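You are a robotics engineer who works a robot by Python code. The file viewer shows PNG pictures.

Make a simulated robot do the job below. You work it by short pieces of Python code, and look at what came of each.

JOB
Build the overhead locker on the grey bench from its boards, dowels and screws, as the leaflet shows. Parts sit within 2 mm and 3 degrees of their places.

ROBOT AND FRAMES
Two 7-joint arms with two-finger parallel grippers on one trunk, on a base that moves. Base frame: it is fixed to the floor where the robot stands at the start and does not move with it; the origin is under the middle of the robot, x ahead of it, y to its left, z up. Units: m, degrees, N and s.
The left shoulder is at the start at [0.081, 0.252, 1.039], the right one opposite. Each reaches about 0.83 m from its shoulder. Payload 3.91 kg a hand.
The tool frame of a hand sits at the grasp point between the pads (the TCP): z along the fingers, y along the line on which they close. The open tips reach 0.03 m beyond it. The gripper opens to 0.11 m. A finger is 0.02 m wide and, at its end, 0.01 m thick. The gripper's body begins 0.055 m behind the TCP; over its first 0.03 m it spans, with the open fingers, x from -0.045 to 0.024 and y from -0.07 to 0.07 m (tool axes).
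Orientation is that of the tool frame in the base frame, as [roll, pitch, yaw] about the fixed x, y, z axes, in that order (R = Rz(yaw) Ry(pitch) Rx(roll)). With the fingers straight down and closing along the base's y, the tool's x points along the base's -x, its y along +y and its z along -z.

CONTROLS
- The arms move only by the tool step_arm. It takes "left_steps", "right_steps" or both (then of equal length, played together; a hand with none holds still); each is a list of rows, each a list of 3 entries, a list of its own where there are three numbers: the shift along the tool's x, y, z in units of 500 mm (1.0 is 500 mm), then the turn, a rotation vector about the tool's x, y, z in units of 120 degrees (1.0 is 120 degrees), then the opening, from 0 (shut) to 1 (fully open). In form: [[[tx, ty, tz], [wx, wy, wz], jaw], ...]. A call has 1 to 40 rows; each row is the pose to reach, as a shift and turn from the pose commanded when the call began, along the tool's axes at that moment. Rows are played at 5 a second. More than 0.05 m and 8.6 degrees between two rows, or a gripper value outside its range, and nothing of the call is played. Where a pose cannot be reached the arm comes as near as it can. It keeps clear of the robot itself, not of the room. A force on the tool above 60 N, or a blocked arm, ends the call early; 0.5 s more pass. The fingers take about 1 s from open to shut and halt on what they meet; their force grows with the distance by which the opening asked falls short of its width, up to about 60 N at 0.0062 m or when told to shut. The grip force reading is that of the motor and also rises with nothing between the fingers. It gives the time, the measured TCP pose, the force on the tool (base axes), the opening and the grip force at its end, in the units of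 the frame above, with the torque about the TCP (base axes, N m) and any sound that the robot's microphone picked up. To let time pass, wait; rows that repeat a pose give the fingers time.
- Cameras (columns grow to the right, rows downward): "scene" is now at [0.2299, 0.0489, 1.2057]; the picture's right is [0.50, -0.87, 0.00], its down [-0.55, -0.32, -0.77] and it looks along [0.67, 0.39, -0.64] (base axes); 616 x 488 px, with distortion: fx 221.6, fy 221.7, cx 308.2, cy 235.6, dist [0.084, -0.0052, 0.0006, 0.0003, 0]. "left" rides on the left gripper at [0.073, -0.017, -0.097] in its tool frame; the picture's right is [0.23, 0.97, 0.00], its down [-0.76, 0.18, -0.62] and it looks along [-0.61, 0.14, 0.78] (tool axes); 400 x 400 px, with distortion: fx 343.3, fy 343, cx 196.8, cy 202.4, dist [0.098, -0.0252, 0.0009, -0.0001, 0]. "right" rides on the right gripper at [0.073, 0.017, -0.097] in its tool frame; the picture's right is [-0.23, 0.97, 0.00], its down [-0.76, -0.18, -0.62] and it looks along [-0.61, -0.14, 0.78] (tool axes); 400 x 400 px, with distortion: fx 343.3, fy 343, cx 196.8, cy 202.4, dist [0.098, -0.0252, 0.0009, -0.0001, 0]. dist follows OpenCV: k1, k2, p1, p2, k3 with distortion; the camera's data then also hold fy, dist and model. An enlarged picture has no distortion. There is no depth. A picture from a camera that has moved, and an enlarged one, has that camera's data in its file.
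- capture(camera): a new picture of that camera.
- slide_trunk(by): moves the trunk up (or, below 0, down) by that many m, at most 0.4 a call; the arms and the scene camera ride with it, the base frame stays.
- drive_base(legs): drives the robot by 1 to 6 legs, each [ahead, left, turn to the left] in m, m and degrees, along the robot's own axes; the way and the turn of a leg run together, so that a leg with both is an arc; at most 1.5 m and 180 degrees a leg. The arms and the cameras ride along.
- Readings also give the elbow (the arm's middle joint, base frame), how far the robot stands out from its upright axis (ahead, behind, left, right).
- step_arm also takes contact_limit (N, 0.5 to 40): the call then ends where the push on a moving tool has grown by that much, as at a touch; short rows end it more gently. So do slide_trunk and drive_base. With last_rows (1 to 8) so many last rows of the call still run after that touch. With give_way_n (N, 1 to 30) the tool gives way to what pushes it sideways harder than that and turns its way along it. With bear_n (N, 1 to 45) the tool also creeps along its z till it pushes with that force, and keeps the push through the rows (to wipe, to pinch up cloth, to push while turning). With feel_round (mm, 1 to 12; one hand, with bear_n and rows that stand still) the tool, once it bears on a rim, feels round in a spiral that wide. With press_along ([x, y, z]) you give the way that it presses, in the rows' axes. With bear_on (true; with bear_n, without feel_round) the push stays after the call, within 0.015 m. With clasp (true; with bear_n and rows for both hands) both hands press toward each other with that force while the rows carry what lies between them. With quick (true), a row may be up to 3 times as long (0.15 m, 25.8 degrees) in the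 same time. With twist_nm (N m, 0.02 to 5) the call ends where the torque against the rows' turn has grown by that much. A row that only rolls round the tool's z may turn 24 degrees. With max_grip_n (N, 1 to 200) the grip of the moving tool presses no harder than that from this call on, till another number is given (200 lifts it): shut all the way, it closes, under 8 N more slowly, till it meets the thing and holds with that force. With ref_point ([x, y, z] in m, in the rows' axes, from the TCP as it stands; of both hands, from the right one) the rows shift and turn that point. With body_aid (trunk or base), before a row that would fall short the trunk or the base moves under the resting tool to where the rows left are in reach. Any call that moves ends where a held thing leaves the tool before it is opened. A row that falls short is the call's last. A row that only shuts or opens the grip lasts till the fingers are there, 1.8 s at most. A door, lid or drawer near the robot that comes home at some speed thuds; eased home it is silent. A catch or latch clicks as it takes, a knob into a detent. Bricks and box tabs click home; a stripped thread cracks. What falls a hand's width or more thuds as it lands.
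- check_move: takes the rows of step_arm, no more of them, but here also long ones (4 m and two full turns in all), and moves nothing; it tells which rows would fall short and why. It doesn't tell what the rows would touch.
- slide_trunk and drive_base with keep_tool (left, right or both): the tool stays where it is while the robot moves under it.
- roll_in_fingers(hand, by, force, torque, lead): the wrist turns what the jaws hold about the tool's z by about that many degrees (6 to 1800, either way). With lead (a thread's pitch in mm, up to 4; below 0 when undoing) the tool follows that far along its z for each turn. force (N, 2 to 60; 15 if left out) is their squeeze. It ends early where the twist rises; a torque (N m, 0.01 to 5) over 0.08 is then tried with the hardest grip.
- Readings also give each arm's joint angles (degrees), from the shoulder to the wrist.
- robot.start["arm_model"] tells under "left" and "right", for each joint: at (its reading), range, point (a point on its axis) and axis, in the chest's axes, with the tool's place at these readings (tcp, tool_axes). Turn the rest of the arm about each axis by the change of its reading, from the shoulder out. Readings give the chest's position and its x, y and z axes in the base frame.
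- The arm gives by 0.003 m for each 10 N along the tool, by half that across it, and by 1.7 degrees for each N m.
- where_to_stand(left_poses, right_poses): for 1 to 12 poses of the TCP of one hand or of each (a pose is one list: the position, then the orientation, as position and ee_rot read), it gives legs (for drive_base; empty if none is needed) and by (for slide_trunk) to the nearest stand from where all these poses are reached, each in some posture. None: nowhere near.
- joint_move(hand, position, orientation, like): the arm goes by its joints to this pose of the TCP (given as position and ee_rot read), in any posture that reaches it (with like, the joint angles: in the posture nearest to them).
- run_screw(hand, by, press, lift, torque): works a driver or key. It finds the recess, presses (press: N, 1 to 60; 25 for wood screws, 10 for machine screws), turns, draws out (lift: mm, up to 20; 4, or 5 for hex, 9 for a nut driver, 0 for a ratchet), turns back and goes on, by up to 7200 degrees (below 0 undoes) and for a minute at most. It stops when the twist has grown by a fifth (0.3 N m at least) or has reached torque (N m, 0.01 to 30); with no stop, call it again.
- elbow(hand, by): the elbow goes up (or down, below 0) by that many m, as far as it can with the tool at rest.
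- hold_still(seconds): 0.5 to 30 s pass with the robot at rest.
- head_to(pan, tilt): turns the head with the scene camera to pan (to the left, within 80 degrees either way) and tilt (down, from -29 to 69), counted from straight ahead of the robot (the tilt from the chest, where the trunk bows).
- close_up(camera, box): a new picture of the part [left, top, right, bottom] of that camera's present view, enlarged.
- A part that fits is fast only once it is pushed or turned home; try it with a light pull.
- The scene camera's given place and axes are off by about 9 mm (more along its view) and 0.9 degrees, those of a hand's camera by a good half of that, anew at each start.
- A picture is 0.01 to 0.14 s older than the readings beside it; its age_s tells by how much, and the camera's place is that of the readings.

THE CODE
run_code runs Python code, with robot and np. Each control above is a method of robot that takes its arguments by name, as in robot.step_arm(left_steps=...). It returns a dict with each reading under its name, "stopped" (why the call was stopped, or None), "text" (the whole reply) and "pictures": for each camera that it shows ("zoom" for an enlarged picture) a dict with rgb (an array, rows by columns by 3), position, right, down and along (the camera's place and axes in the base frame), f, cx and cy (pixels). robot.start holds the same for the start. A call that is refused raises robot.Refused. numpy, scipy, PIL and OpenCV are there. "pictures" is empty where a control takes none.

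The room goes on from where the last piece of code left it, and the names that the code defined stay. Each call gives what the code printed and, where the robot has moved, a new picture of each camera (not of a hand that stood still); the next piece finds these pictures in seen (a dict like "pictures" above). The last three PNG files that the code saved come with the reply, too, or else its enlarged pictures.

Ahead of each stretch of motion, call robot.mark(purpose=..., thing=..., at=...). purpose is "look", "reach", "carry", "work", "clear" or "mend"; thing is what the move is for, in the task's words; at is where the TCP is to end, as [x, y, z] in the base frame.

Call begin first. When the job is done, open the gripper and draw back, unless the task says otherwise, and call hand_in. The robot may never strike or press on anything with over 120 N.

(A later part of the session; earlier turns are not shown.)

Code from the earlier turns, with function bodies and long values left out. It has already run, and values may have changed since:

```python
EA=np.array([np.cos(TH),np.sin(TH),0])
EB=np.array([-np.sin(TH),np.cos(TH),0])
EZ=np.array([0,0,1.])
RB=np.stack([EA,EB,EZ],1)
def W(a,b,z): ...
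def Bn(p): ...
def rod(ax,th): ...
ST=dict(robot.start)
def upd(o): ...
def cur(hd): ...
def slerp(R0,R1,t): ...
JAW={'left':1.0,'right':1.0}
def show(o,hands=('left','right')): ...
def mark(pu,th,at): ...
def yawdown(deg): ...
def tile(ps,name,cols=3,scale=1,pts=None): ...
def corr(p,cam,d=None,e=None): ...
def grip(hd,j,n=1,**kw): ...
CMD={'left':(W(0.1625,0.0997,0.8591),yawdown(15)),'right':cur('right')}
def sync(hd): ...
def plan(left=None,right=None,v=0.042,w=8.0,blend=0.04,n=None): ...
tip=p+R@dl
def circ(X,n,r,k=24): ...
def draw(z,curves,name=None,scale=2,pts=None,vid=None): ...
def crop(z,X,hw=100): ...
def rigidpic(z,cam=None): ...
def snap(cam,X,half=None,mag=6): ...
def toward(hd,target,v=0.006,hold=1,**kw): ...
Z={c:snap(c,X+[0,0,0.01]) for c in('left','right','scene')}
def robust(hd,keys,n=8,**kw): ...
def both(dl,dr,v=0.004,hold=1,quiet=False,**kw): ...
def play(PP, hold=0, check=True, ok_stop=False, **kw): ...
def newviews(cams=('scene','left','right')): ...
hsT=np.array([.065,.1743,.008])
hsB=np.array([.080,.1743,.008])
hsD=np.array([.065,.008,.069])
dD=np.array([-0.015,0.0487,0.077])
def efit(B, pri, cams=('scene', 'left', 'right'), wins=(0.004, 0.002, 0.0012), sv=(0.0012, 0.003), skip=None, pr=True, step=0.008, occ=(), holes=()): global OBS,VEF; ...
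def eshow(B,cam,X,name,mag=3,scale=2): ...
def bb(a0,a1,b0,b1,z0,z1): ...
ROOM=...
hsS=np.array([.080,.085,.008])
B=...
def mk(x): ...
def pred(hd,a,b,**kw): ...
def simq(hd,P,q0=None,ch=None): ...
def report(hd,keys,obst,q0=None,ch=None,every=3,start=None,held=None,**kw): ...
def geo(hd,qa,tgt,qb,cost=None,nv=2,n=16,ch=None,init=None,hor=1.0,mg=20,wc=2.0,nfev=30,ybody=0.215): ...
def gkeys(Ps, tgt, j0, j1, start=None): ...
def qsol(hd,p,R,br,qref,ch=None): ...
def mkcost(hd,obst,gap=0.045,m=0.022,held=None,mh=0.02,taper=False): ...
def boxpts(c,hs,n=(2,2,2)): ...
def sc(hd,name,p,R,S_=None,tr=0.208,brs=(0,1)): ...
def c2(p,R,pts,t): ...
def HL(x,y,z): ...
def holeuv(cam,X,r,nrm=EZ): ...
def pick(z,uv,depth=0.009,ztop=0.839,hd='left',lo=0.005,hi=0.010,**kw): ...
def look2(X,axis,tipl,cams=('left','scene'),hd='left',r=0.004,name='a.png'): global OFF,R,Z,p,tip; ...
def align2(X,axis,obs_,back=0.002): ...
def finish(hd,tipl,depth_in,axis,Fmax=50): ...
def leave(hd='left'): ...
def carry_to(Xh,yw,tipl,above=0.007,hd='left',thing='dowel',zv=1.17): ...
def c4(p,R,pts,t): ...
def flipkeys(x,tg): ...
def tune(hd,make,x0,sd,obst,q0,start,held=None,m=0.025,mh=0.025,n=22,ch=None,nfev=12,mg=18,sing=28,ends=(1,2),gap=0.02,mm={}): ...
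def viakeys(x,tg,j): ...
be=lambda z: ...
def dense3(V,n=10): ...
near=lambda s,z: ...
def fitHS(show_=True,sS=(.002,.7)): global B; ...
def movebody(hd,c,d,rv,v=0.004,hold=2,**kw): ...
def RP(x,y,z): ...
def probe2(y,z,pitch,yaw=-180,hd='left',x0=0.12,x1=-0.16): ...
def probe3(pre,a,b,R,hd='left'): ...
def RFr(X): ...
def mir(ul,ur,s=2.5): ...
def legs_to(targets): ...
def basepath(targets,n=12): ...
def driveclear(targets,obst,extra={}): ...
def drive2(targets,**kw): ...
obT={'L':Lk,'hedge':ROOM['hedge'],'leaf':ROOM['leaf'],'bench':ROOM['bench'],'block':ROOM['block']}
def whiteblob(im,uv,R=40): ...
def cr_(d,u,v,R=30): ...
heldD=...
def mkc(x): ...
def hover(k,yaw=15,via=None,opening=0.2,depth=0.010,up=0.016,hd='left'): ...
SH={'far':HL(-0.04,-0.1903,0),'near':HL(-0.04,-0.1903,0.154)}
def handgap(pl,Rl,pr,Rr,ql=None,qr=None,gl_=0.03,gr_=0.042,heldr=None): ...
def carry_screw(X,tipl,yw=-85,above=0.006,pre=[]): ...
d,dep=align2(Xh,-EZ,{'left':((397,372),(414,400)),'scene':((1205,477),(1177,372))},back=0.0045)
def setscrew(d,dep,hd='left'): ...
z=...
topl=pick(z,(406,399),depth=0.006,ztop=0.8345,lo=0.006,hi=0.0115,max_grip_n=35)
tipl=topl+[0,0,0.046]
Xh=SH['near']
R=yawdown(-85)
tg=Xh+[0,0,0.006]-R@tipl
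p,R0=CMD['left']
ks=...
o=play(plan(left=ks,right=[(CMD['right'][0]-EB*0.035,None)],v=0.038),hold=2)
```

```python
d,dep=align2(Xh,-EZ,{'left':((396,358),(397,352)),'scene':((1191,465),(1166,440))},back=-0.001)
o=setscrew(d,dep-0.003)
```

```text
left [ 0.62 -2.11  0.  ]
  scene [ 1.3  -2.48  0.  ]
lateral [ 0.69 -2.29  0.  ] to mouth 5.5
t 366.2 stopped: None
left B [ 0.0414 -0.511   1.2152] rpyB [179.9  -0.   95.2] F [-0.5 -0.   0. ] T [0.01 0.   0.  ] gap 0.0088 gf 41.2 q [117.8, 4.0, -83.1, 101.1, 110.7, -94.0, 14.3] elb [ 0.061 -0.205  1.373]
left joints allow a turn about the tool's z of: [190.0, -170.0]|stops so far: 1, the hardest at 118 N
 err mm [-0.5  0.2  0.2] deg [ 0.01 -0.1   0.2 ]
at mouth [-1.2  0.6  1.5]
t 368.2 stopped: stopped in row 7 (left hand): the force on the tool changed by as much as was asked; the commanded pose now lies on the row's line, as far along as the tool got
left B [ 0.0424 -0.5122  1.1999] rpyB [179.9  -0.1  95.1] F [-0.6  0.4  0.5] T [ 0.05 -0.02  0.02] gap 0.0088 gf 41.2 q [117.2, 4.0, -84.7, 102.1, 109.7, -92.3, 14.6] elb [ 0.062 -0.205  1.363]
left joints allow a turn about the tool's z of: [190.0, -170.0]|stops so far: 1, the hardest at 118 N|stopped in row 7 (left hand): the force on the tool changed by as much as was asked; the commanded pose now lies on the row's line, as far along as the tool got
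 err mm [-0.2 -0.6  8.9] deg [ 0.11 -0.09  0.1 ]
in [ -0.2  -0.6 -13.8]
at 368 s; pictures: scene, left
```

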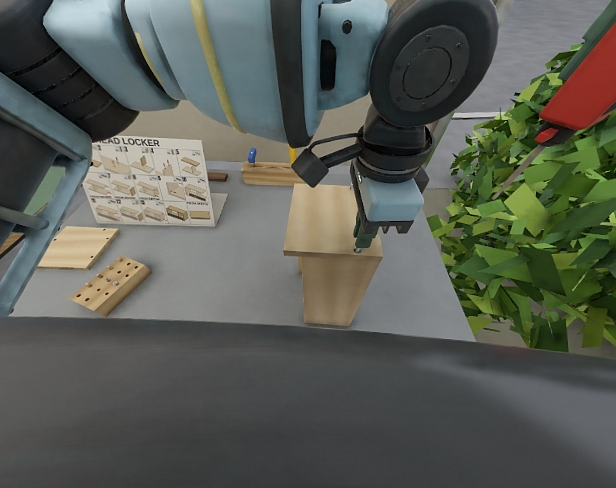

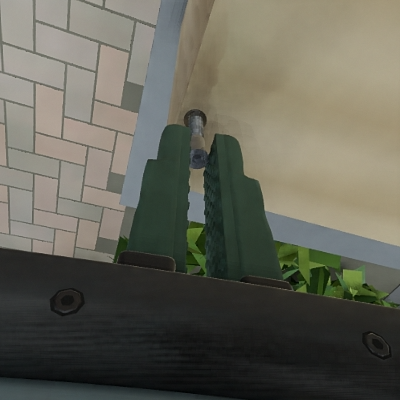

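```python
yL=np.degrees(np.arctan2(B['H'][1][:,0]@EB,B['H'][1][:,0]@EA))-180   # heading into the front
def Rhold(pitch): return RB@rod(EZ,np.radians(yL+90))@rod([1,0,0],np.radians(-(90-pitch)))@RB.T@yawdown(-90)
Rh=Rhold(33); print((Rh[:,2]@RB).round(2),(Rh[:,0]@RB).round(2))
gh=HL(0.08-0.008,-0.085,0); print(Bn(gh))
CMD['left']=(CMD['left'][0],yawdown(-85)); p,R=CMD['left']; JAW['left']=0.2
Lk=(HL(0,-0.008,0.077),B['H'][1],np.array([.08,.183,.085])); scr={'s%d'%i:(X+[0,0,0.016],RB,np.array([.005,.005,.016])) for i,X in enumerate(SH.values())}
kh=[(p+[0,0,0.028],R,0.2,0.012),(p+[0,0,0.02]+EB*0.10+EA*0.04,R,0.3,0.05),(W(0.17,-0.31,1.13),slerp(R,Rh,0.55),0.4,0.05),(gh-Rh[:,2]*0.062,Rh,0.42,0.02),(gh-Rh[:,2]*0.05,Rh,0.42)]
report('left',kh,dict(scr,L=Lk,leaf=ROOM['leaf']),every=2); print(robust('left',kh+[(gh,Rh,0.42)],n=3))
JAW['left']=0
```

```text
[-0.01 -0.84 -0.54] [ 0.    0.54 -0.84]
[ 0.1957 -0.3989  1.0381]
   0 [118, 4, -84, 101, 111, -93, 14] elb [0.06, -0.21, 1.37] tcp [0.04, -0.51, 1.21] 
   2 [118, 12, -83, 105, 112, -96, 10] elb [0.06, -0.16, 1.37] tcp [0.06, -0.47, 1.22] 
   4 [113, 27, -82, 111, 108, -93, 1] elb [0.05, -0.08, 1.34] tcp [0.1, -0.4, 1.2] 
   6 [102, 42, -80, 113, 103, -80, -15] elb [0.02, 0.0, 1.28] tcp [0.14, -0.34, 1.16] 
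   8 [90, 49, -77, 108, 107, -67, -33] elb [-0.01, 0.03, 1.23] tcp [0.17, -0.32, 1.12] 
   10 [78, 49, -73, 103, 114, -55, -49] elb [-0.02, 0.03, 1.18] tcp [0.19, -0.34, 1.08] 
   12 [74, 46, -72, 100, 117, -52, -54] elb [-0.02, 0.02, 1.16] tcp [0.2, -0.36, 1.07] 
rows 13 margin 19.0 maxstep 9.0 maxerr 0.0 {'s1': (0.004, 0), 'L': (0.005, 12)}
3
at 368 s; pictures: scene
```

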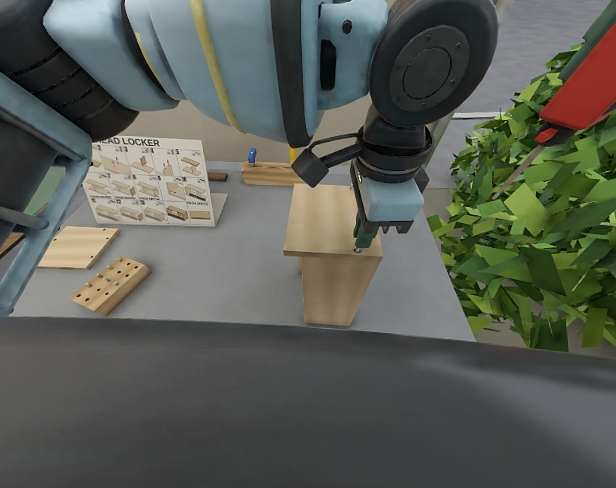

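```python
mark('clear','screw',cur('left')[0]+[0,0,0.03])
o=grip('left',0.2); assert not o['stopped']
mark('reach','locker',gh)
o=play(plan(left=kh),hold=1)
newviews(); Bq=efit({'H':B['H']},{'H':([.003,.003,.0005],[.1,.1,.4])},cams=('left',),sv=(0.0002,0.001))
tile([eshow(Bq,'left',None,None,1,1.9),draw(crop(snap('scene',SH['near']+EZ*0.015),SH['near']+EZ*0.015,130),[circ(SH['near'],EZ,.005),circ(SH['near']+[0,0,.031],EZ,.005)],None,2.9)],'a.png',2)
```

```text
t 368.7 stopped: None
left B [ 0.0426 -0.5124  1.1998] rpyB [179.9  -0.1  95.2] F [-0.6  0.1  0.4] T [0.02 0.01 0.  ] gap 0.0214 gf 0.1 q [117.2, 4.0, -84.7, 102.1, 109.7, -92.3, 14.6] elb [ 0.062 -0.205  1.363]
left joints allow a turn about the tool's z of: [190.0, -170.0]|stops so far: 1, the hardest at 118 N
t 371.9 stopped: None
left B [ 0.1969 -0.3573  1.0653] rpyB [-179.9   57.    89.5] F [-0.6 -0.3  0.4] T [0.   0.04 0.02] gap 0.0456 gf 0.1 q [73.2, 46.2, -70.7, 100.5, 115.7, -52.4, -53.4] elb [-0.018  0.022  1.158]
left joints allow a turn about the tool's z of: [120.0, -250.0]|stops so far: 1, the hardest at 118 N
 err mm [ 0.8 -0.3 -0.1] deg [ 0.    0.05 -0.12]
H moved [ 0.6 -0.4  0. ] [0.   0.   0.05] -> [ 0.1957 -0.4713  0.9531] [-90.01  -0.01  89.58] sd [0.69 2.03 0.5 ]
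n {'left': 19} med res mm 0.019 grow 0.02 {'left': ([-0.0, 0.0, -0.0], [-0.0, -0.0, -0.0])}
at 372 s; pictures: scene, left, a.png
```

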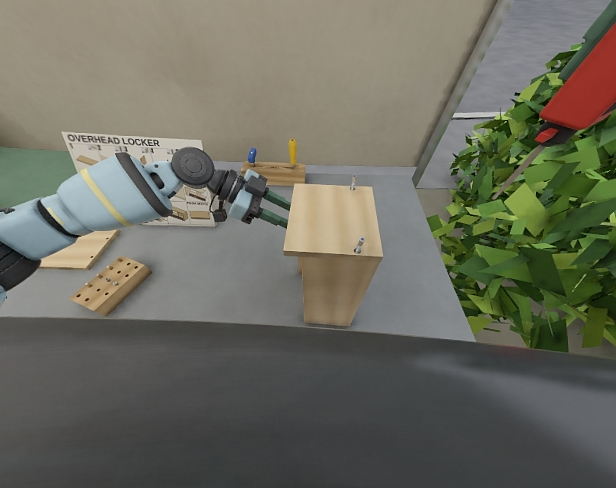

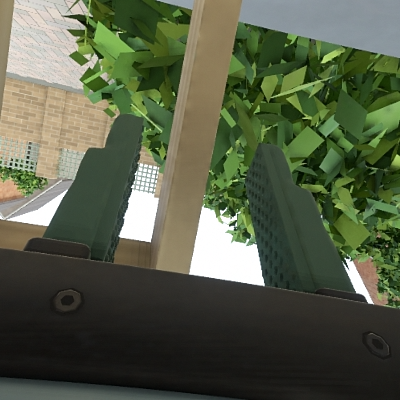

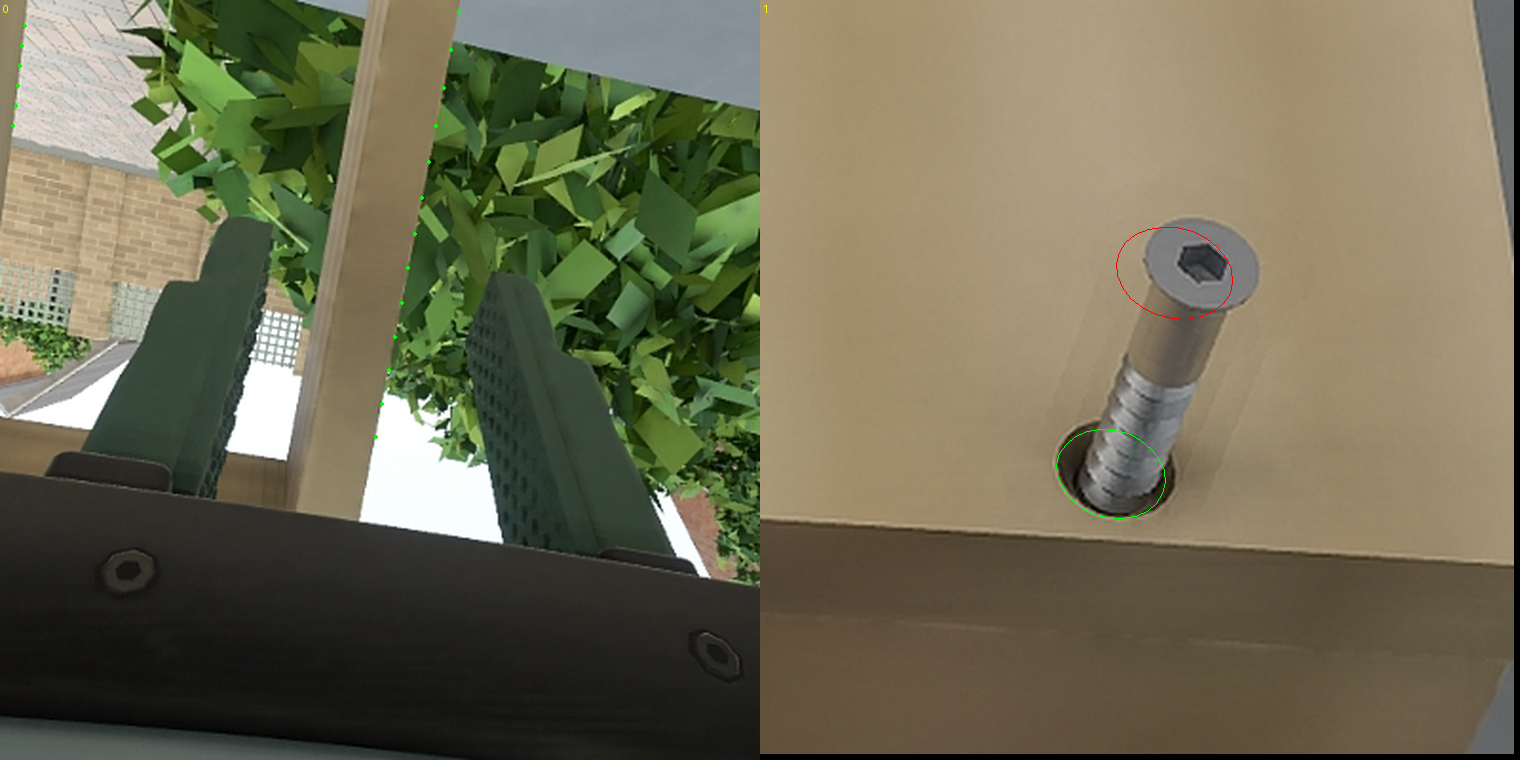

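```python
gh=Bq['H'][0]+Bq['H'][1]@[0.08-0.008,-0.085,0]; errl=cur('left')[0]-CMD['left'][0]
tipD=np.array([0,0,0.171]); Xs=SH['far']+[0,0,0.0312]+RB@np.array([0,0.0008,0]); RDw=yawdown(-55); tg=Xs+[0,0,0.008]-RDw@tipD
kr=[(tg+[0,0,0.014]-EB*0.04,RDw,0,0.02),(tg,RDw,0)]
report('right',kr,dict(scr,hedge=ROOM['hedge']),held=heldD,every=3)
mark('reach','screw',tg)
o=play(plan(left=[(gh-0.6*errl,Rh,0.33)],right=kr,v=0.03),hold=2)
print('left off',((cur('left')[0]-gh)@RB*1e3).round(1))
assert abs((cur('left')[0]-gh)@EA)<0.002
o=grip('left',0,max_grip_n=200)
```

```text
0 [147, 44, -102, 95, -53, 109, -72] elb [-0.08, -0.91, 1.45] tcp [0.12, -0.7, 1.37] 
   3 [143, 28, -102, 82, -53, 105, -71] elb [-0.03, -0.83, 1.47] tcp [0.16, -0.61, 1.37] 
   6 [138, 13, -102, 68, -53, 102, -70] elb [0.01, -0.75, 1.46] tcp [0.19, -0.52, 1.36] 
   7 [138, 12, -102, 68, -53, 102, -69] elb [0.01, -0.74, 1.46] tcp [0.19, -0.51, 1.35] 
rows 8 margin 6.0 maxstep 7.0 maxerr 0.0 {'held-s0': (0.003, 7)}
t 374.3 stopped: None
left B [ 0.1956 -0.3986  1.038 ] rpyB [-179.8   57.    89.6] F [ 0.7  0.8 -1.3] T [-0.01  0.06  0.  ] gap 0.0374 gf 0.0 q [72.5, 40.7, -74.1, 98.7, 111.4, -47.9, -51.1] elb [-0.    -0.003  1.142]
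right B [ 0.1967 -0.5079  1.3516] rpyB [-179.9    0.1  125.3] F [ 0.2 -1.  -3.9] T [ 0.03 -0.01  0.01] gap 0.0416 gf 59.8 q [137.9, 11.6, -101.9, 67.9, -53.1, 101.9, -69.3] elb [ 0.01  -0.739  1.462]
left joints allow a turn about the tool's z of: [120.0, -250.0]|right joints allow a turn about the tool's z of: [260.0, -110.0]|stops so far: 1, the hardest at 118 N
 err mm [-0.2  0.6 -0.2] deg [ 0.    0.11 -0.1 ]
 err mm [ 1.9  2.2 -2. ] deg [-0.14  0.02  0.3 ]
left off [-0.7  0.7 -0.1]
t 375.1 stopped: None
left B [ 0.1954 -0.3986  1.0382] rpyB [180.   56.8  89.6] F [ 0.6 -0.2  0.3] T [-0.09 -0.02  0.02] gap 0.0159 gf 60.3 q [72.5, 40.7, -74.1, 98.8, 111.3, -47.8, -51.0] elb [-0.    -0.003  1.142]
left joints allow a turn about the tool's z of: [120.0, -250.0]|stops so far: 1, the hardest at 118 N
at 375 s; pictures: scene, right, left
```

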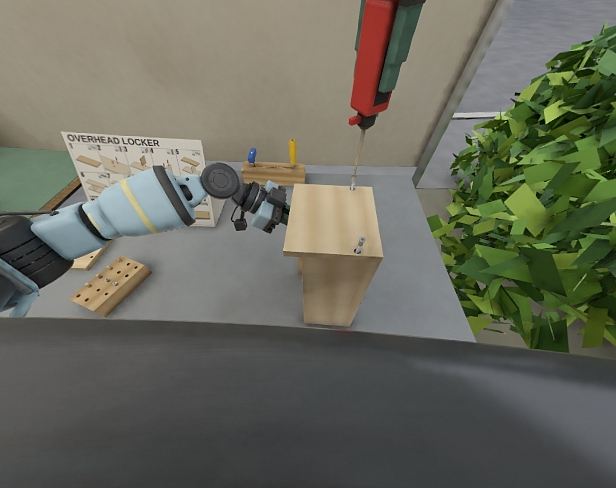

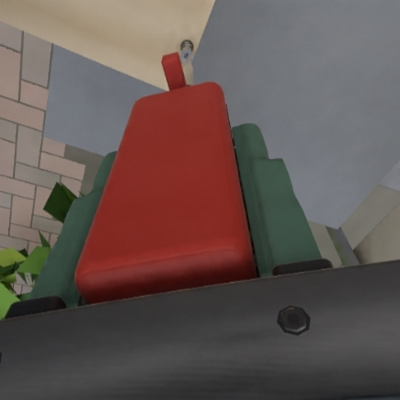

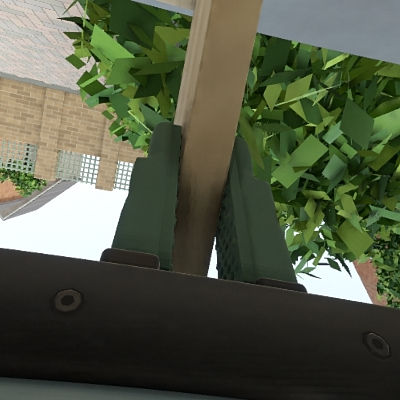

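```python
def lookbit(Xs,name='a.png'):
    global Z,tip,p,R,OFF
    newviews(('right','scene')); p,R=cur('right'); tip=p+R@tipD; Z={}; ims=[]; OFF={}
    cv=[circ(Xs,EZ,0.005),circ(tip,EZ,0.0022)]
    for c in('right','scene'):
        z=snap(c,(tip+Xs)/2); z=rigidpic(z,c) if c!='scene' else z
        q=corr(z,c); sc_=z['f']/((Xs-q['position'])@q['along']); hw=int(min(200,sc_*0.018)); z=crop(z,(tip+Xs)/2,hw); s=800/(2*hw); Z[c]=z; OFF[c]=(800*len(ims),s); ims.append(draw(z,cv,None,s))
    tile(ims,name,2)
lookbit(Xs)
```

```text
at 375 s; pictures: a.png
```

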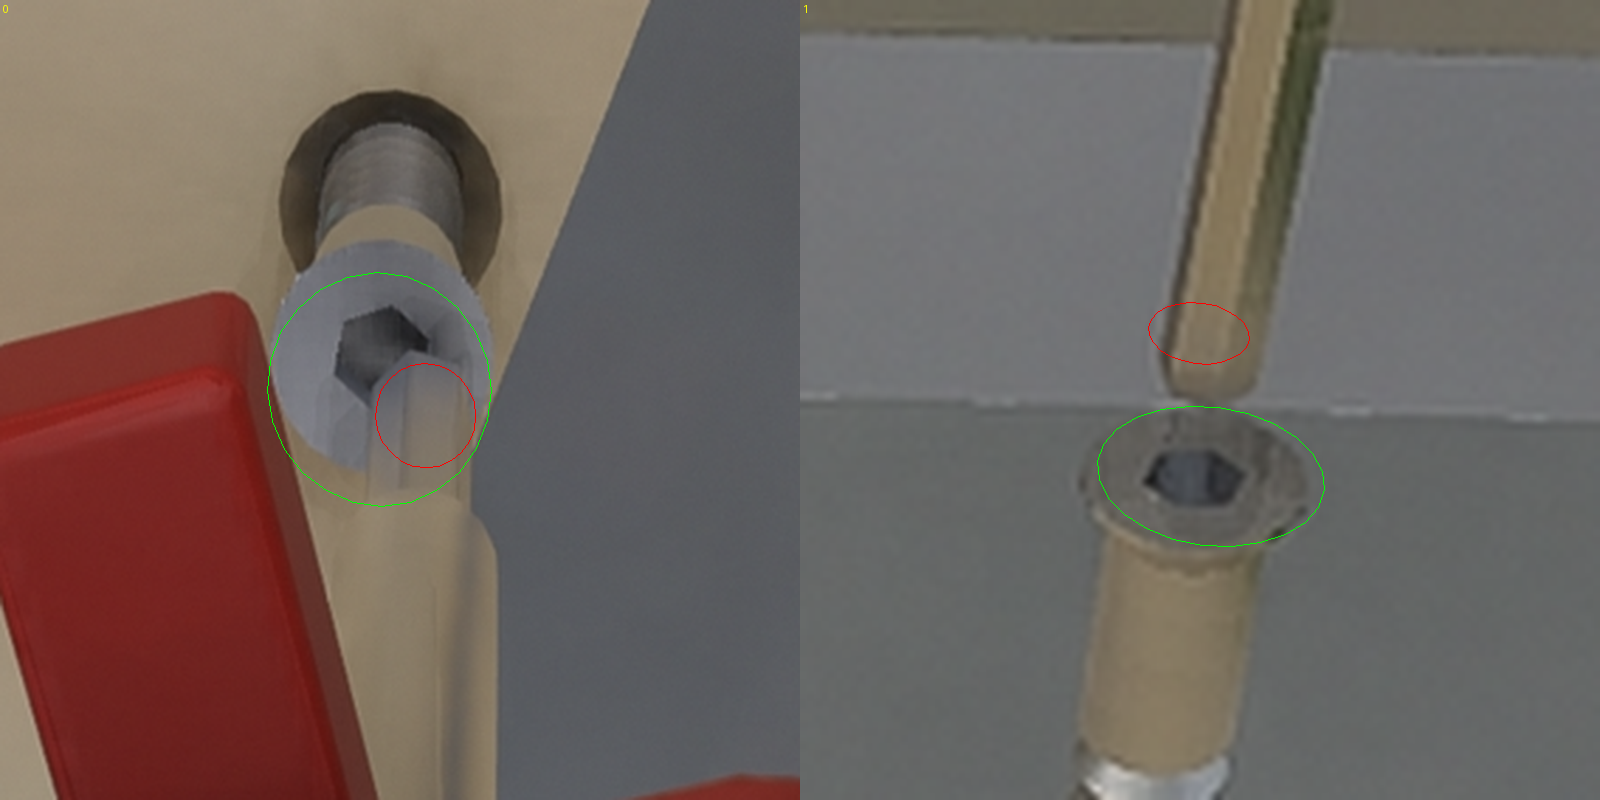

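```python
import time,inspect
print(cur('right'),Xs)
```

```text
(array([ 0.7733, -0.0575,  1.3518]), array([[-0.9511,  0.309 ,  0.0011],
       [ 0.309 ,  0.9511, -0.0022],
       [-0.0017, -0.0017, -1.    ]])) [ 0.7729 -0.0601  1.1746]
at 375 s; pictures: none, as the robot has not moved
```

```python
lookbit(Xs)
d,dep=align2(Xs,-EZ,{'right':((383,353),(420,398)),'scene':((1196,478),(1212,372))},back=-0.0015)
print(ST['right_contact_force'],ST['left_contact_force'],ST['right_grip_force'],ST['right_finger_gap'])
print(robot.run_screw.__doc__)
```

```text
right [-1.83 -0.07  0.  ]
  scene [-1.3   0.01  0.  ]
lateral [-1.87  0.1   0.  ] to mouth 6.2
[-0.5, 0.0, -3.7] [0.6, 0.2, 0.3] 59.5 0.0416
None
at 375 s; pictures: a.png
```

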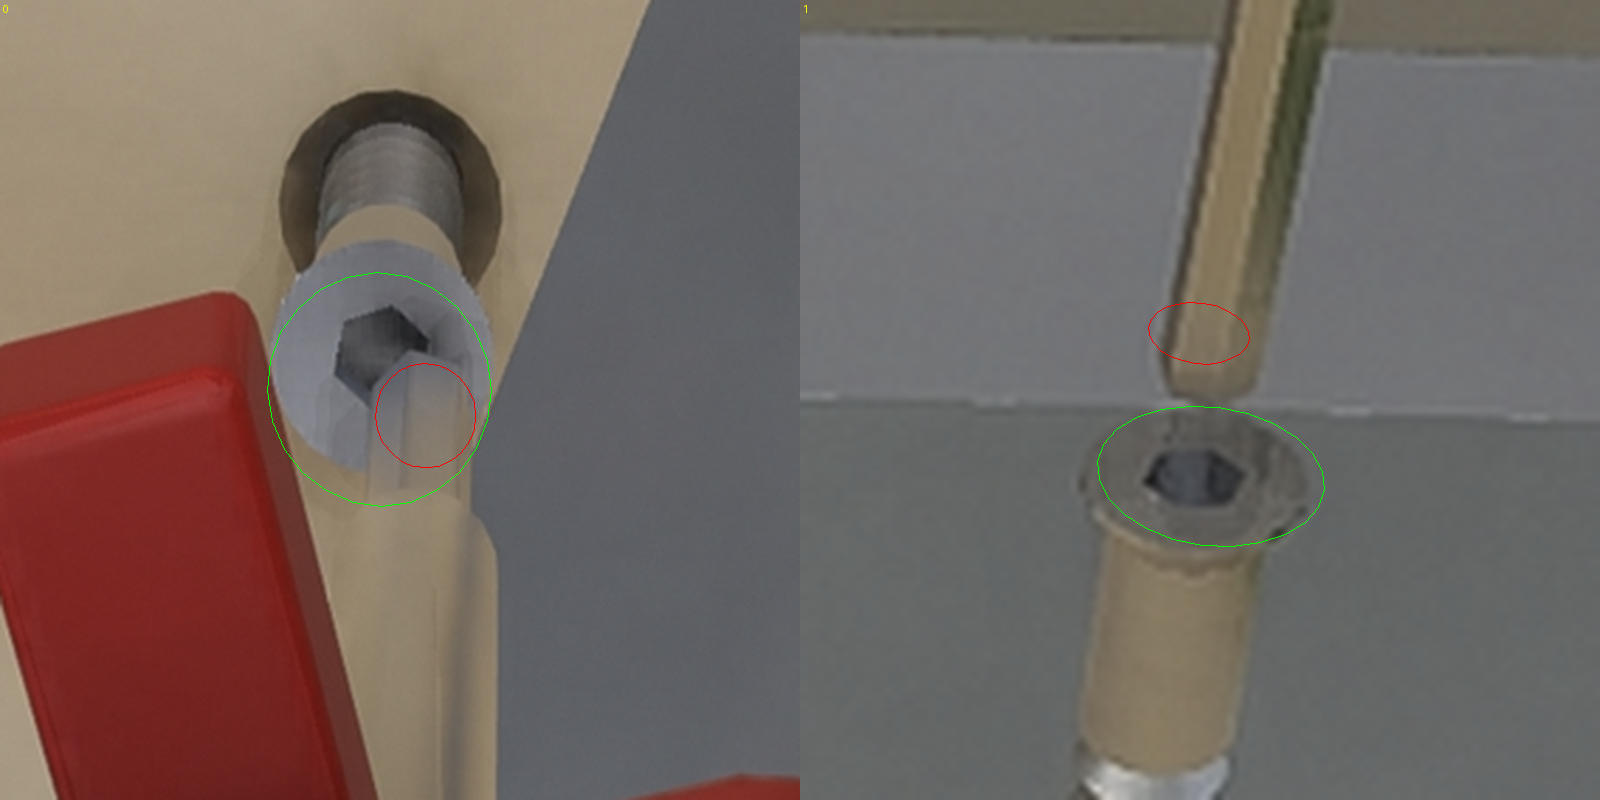

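```python
mark('work','drive the screw in the left side (bottom board)',cur('right')[0]+d-EZ*0.035)
toward('right',cur('right')[0]+d,v=0.008,hold=1)
p0=cur('right')[0].copy()
o=robot.run_screw(hand='right',by=7200,press=25,lift=5); upd(o); show(o); sync('right')
print('moved',((cur('right')[0]-p0)@RB*1e3).round(1))
```

```text
t 375.6 stopped: None
right B [ 0.1954 -0.5099  1.3531] rpyB [-179.9    0.1  125.3] F [-0.4  0.2 -2.3] T [ 0.03 -0.04 -0.01] gap 0.0416 gf 59.8 q [138.0, 11.9, -101.8, 68.4, -53.0, 101.8, -69.0] elb [ 0.009 -0.743  1.459]
right joints allow a turn about the tool's z of: [260.0, -110.0]|stops so far: 1, the hardest at 118 N
 err mm [ 2.5  0.1 -0.5] deg [-0.14  0.02  0.3 ]
   left over [-0.6  1.8 -1.3]
t 398.5 stopped: the twist has grown
left B [ 0.1953 -0.3987  1.0382] rpyB [179.9  57.1  89.4] F [0.3 1.3 0.7] T [-0.04  0.12 -0.36] gap 0.0159 gf 59.8 q [72.4, 40.6, -73.9, 98.6, 111.5, -48.1, -51.4] elb [-0.005 -0.003  1.141]
right B [ 0.1935 -0.5094  1.3138] rpyB [-179.5    0.5  128.3] F [-0.4 -1.1 -2.9] T [-0.1   0.02 -0.01] gap 0.0416 gf 59.6 q [134.3, 14.1, -100.6, 74.8, -56.5, 98.7, -68.6] elb [ 0.022 -0.757  1.447]
heard: click|stops so far: 1, the hardest at 118 N|turned: 0.0|stopped: the twist has grown
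moved [ -1.9   0.6 -39.3]
at 399 s; pictures: scene, right
```

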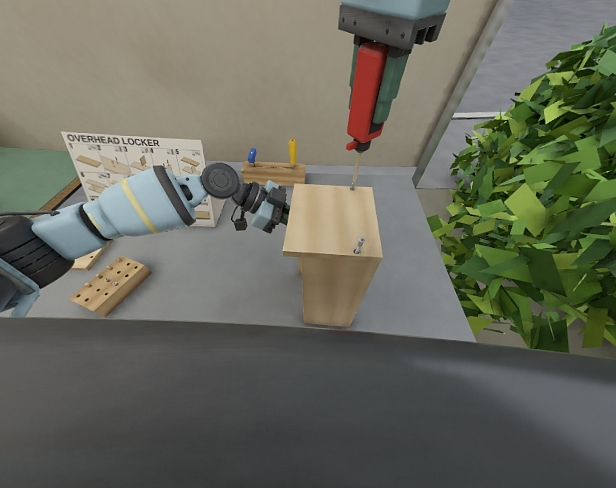

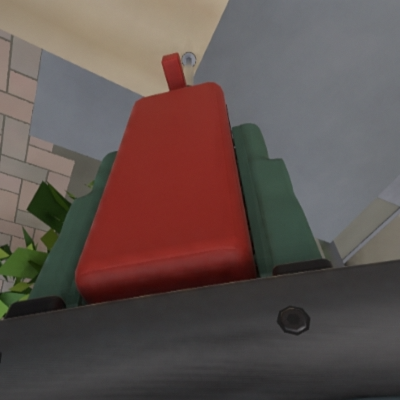

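```python
Xs0=W(*SH['far']) if np.abs(np.array(SH['far'])[1]+0.51)<0.01 else SH['far']
print(SH,Xs0)
lookbit(Xs0)
print(Bn(tip))
```

```text
{'far': array([ 0.7734, -0.0607,  1.1434]), 'near': array([ 0.6492, -0.1518,  1.1434])} [ 0.7734 -0.0607  1.1434]
[ 0.1932 -0.5115  1.1428]
at 399 s; pictures: a.png
```

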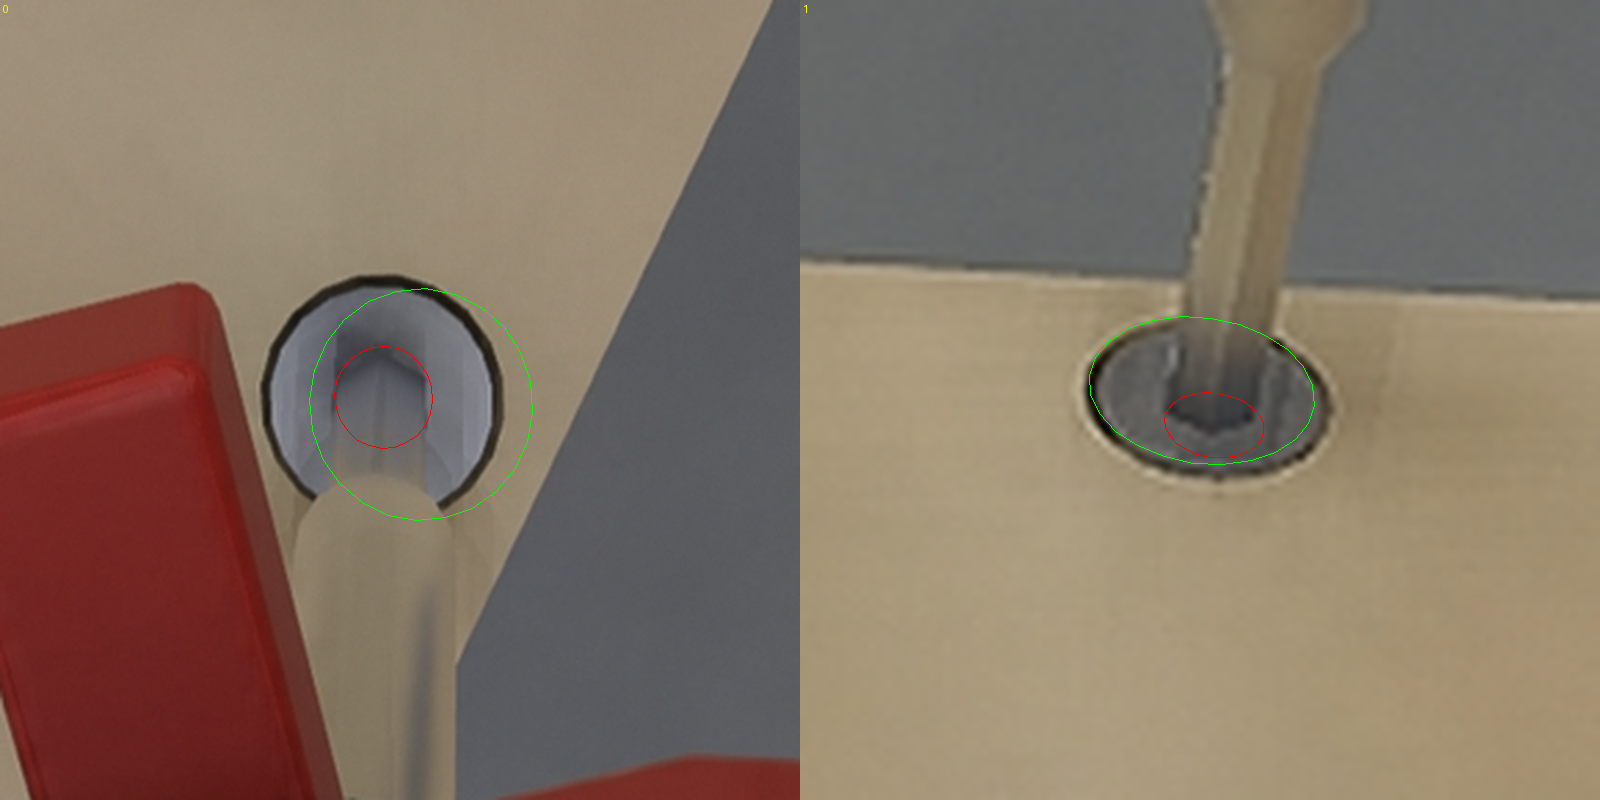

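```python
Xn=SH['near']+EZ*0.031-EB*0.0015
p,R=cur('right')
for yw in (-55,-40,-70,-25):
    Rn=yawdown(yw); tg=Xn+EZ*0.006-Rn@tipD
    keys=[(p+EZ*0.03,R),(np.r_[(p[:2]+tg[:2])/2,tg[2]+0.012],Rn),(tg+EZ*0.008,Rn),(tg,Rn)]
    print(yw); report('right',keys,obT)
```

```text
-55
   0 [135, 14, -100, 73, -56, 100, -69] elb [0.02, -0.75, 1.45] tcp [0.19, -0.51, 1.32] 
   3 [143, 19, -96, 88, -48, 100, -55] elb [-0.02, -0.78, 1.48] tcp [0.11, -0.51, 1.36] 
   6 [146, 23, -94, 102, -44, 96, -46] elb [-0.04, -0.81, 1.49] tcp [0.04, -0.51, 1.35] 
rows 7 margin 13.0 maxstep 8.0 maxerr 0.0 {}
-40
   0 [135, 14, -100, 73, -56, 100, -69] elb [0.02, -0.75, 1.45] tcp [0.19, -0.51, 1.32] 
   3 [141, 19, -94, 88, -50, 101, -68] elb [-0.01, -0.78, 1.47] tcp [0.11, -0.51, 1.36] 
   6 [144, 23, -91, 102, -45, 97, -59] elb [-0.03, -0.81, 1.48] tcp [0.04, -0.51, 1.35] 
rows 7 margin 13.0 maxstep 8.0 maxerr 0.0 {}
-70
   0 [135, 14, -100, 73, -56, 100, -69] elb [0.02, -0.75, 1.45] tcp [0.19, -0.51, 1.32] 
   3 [144, 19, -99, 87, -47, 99, -43] elb [-0.02, -0.78, 1.48] tcp [0.11, -0.51, 1.36] 
   6 [148, 23, -97, 102, -42, 94, -32] elb [-0.04, -0.8, 1.5] tcp [0.04, -0.51, 1.35] 
rows 7 margin 13.0 maxstep 12.0 maxerr 0.0 {}
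-25
   0 [135, 14, -100, 73, -56, 100, -69] elb [0.02, -0.75, 1.45] tcp [0.19, -0.51, 1.32] 
   3 [138, 17, -94, 81, -53, 103, -79] elb [0.0, -0.77, 1.46] tcp [0.14, -0.51, 1.36] 
   6 [142, 23, -89, 100, -47, 100, -73] elb [-0.02, -0.8, 1.48] tcp [0.04, -0.51, 1.36] 
   7 [142, 23, -89, 102, -47, 99, -73] elb [-0.02, -0.81, 1.47] tcp [0.04, -0.51, 1.35] 
rows 8 margin 12.0 maxstep 8.0 maxerr 0.0 {}
at 399 s; pictures: none, as the robot has not moved
```

```python
Rn=yawdown(-55); tg=Xn+EZ*0.0075-Rn@tipD-EA*0.001
keys=[(p+EZ*0.04,R),(np.r_[(p[:2]+tg[:2])/2,tg[2]+0.014],Rn),(tg+EZ*0.010,Rn),(tg,Rn)]
mark('reach','second screw in the left side',tg)
o=play(plan(right=keys,v=0.03,blend=0.015),hold=1)
lookbit(Xn)
```

```text
t 402.1 stopped: None
right B [ 0.0399 -0.5088  1.3534] rpyB [179.8   0.2 125.3] F [ 0.  -0.5 -2.7] T [ 0.02 -0.01 -0.02] gap 0.0416 gf 60.1 q [138.0, 22.6, -83.4, 101.6, -49.2, 102.1, -39.7] elb [-0.006 -0.804  1.459]
right joints allow a turn about the tool's z of: [0.0, -140.0]|stops so far: 1, the hardest at 118 N
 err mm [0.1 2.4 0.5] deg [-0.05 -0.28  0.3 ]
at 402 s; pictures: scene, right, a.png
```

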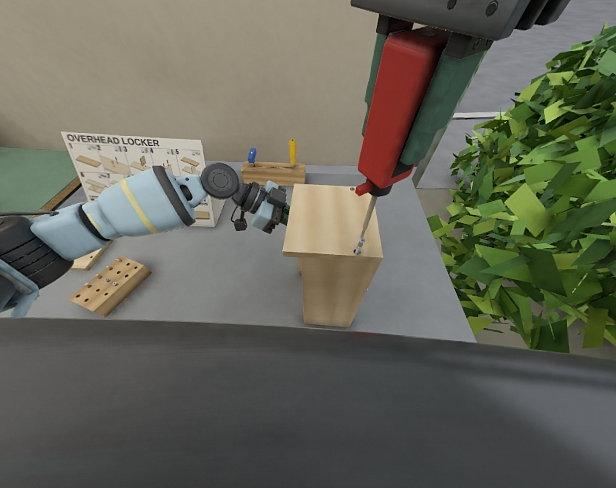

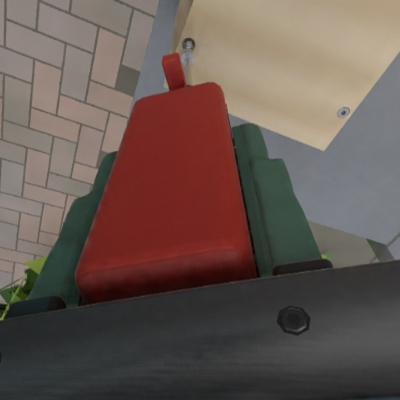

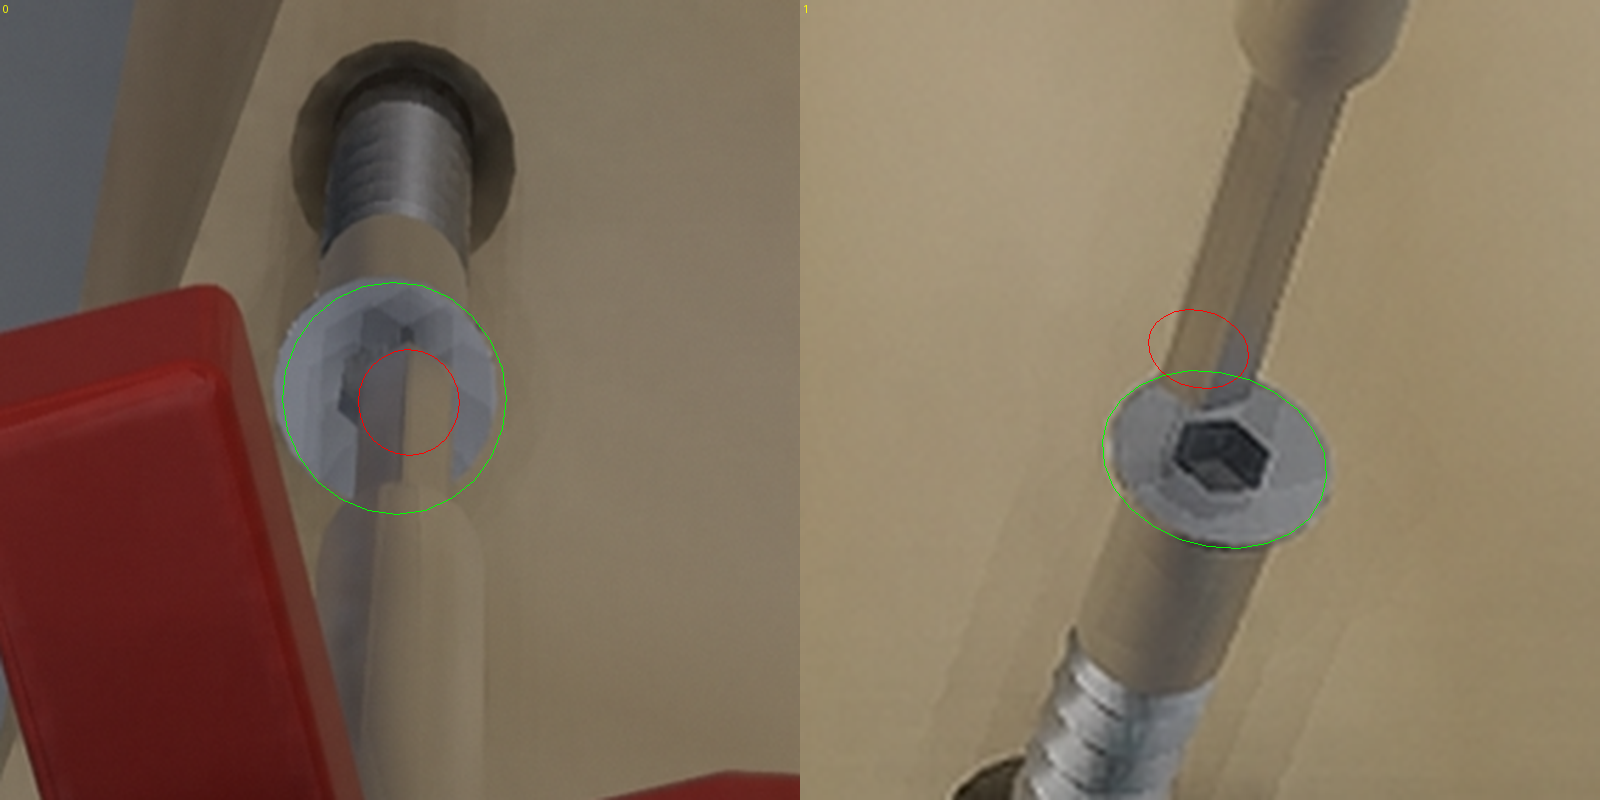

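```python
d,dep=align2(Xn,-EZ,{'right':((386,388),(404,393)),'scene':((1220,455),(1209,378))},back=-0.0015)
mark('work','drive the screw in the left side (top board)',cur('right')[0]+d-EZ*0.04)
if np.linalg.norm(d)>0.0017: toward('right',cur('right')[0]+d,v=0.008,hold=1)
p0=cur('right')[0].copy()
o=robot.run_screw(hand='right',by=7200,press=25,lift=5); upd(o); show(o); sync('right')
print('moved',((cur('right')[0]-p0)@RB*1e3).round(1))
lookbit(SH['near'])
```

```text
right [-0.23 -1.83  0.  ]
  scene [ 0.76 -1.81  0.  ]
lateral [-0.3  -1.51  0.  ] to mouth 8.0
t 426.9 stopped: the twist has grown
left B [ 0.196  -0.3992  1.0376] rpyB [180.   57.   89.4] F [ 1.  -0.1  0.3] T [ 0.03  0.03 -0.12] gap 0.0159 gf 60.0 q [72.6, 40.6, -74.0, 98.8, 111.3, -48.0, -51.2] elb [-0.002 -0.005  1.145]
right B [ 0.0412 -0.5127  1.3164] rpyB [179.8  -1.  129. ] F [ 0.7 -0.  -2.4] T [-0.02  0.02 -0.02] gap 0.0416 gf 59.6 q [132.6, 24.5, -82.4, 107.3, -52.8, 99.1, -40.6] elb [ 0.01  -0.812  1.436]
heard: click|stops so far: 1, the hardest at 118 N|turned: 0.0|stopped: the twist has grown
moved [  1.3  -4.  -37. ]
at 427 s; pictures: scene, right, a.png
```

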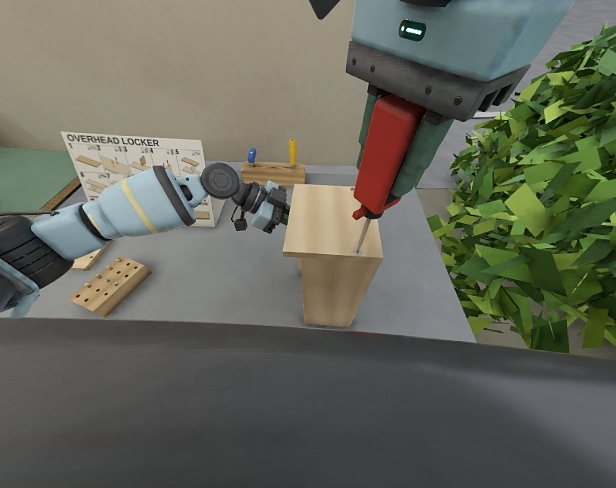

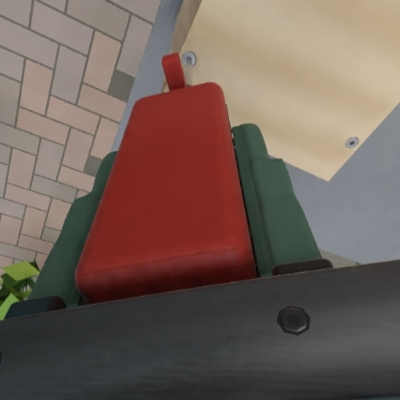

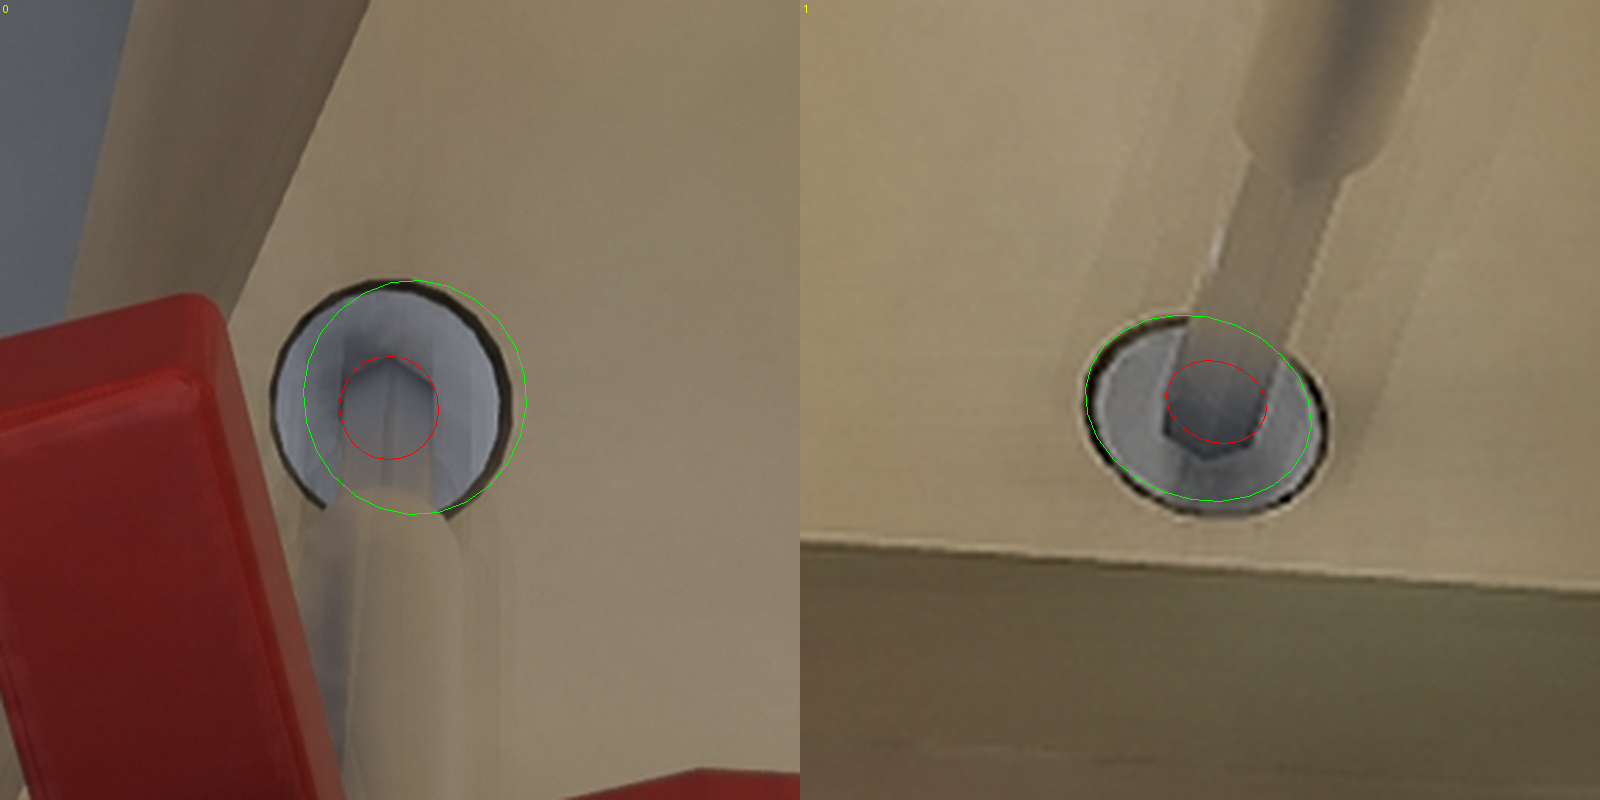

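```python
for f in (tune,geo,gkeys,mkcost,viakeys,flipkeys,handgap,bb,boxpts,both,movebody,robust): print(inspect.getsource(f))
print(hsB,hsT,hsD,dD,hsS); print(B['H'][2]); print(list(obT),list(ROOM))
```

```text
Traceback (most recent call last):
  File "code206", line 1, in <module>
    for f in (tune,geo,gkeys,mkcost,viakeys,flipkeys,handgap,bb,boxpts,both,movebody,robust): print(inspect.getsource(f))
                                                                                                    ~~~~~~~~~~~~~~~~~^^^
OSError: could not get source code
at 427 s; pictures: none, as the robot has not moved
```

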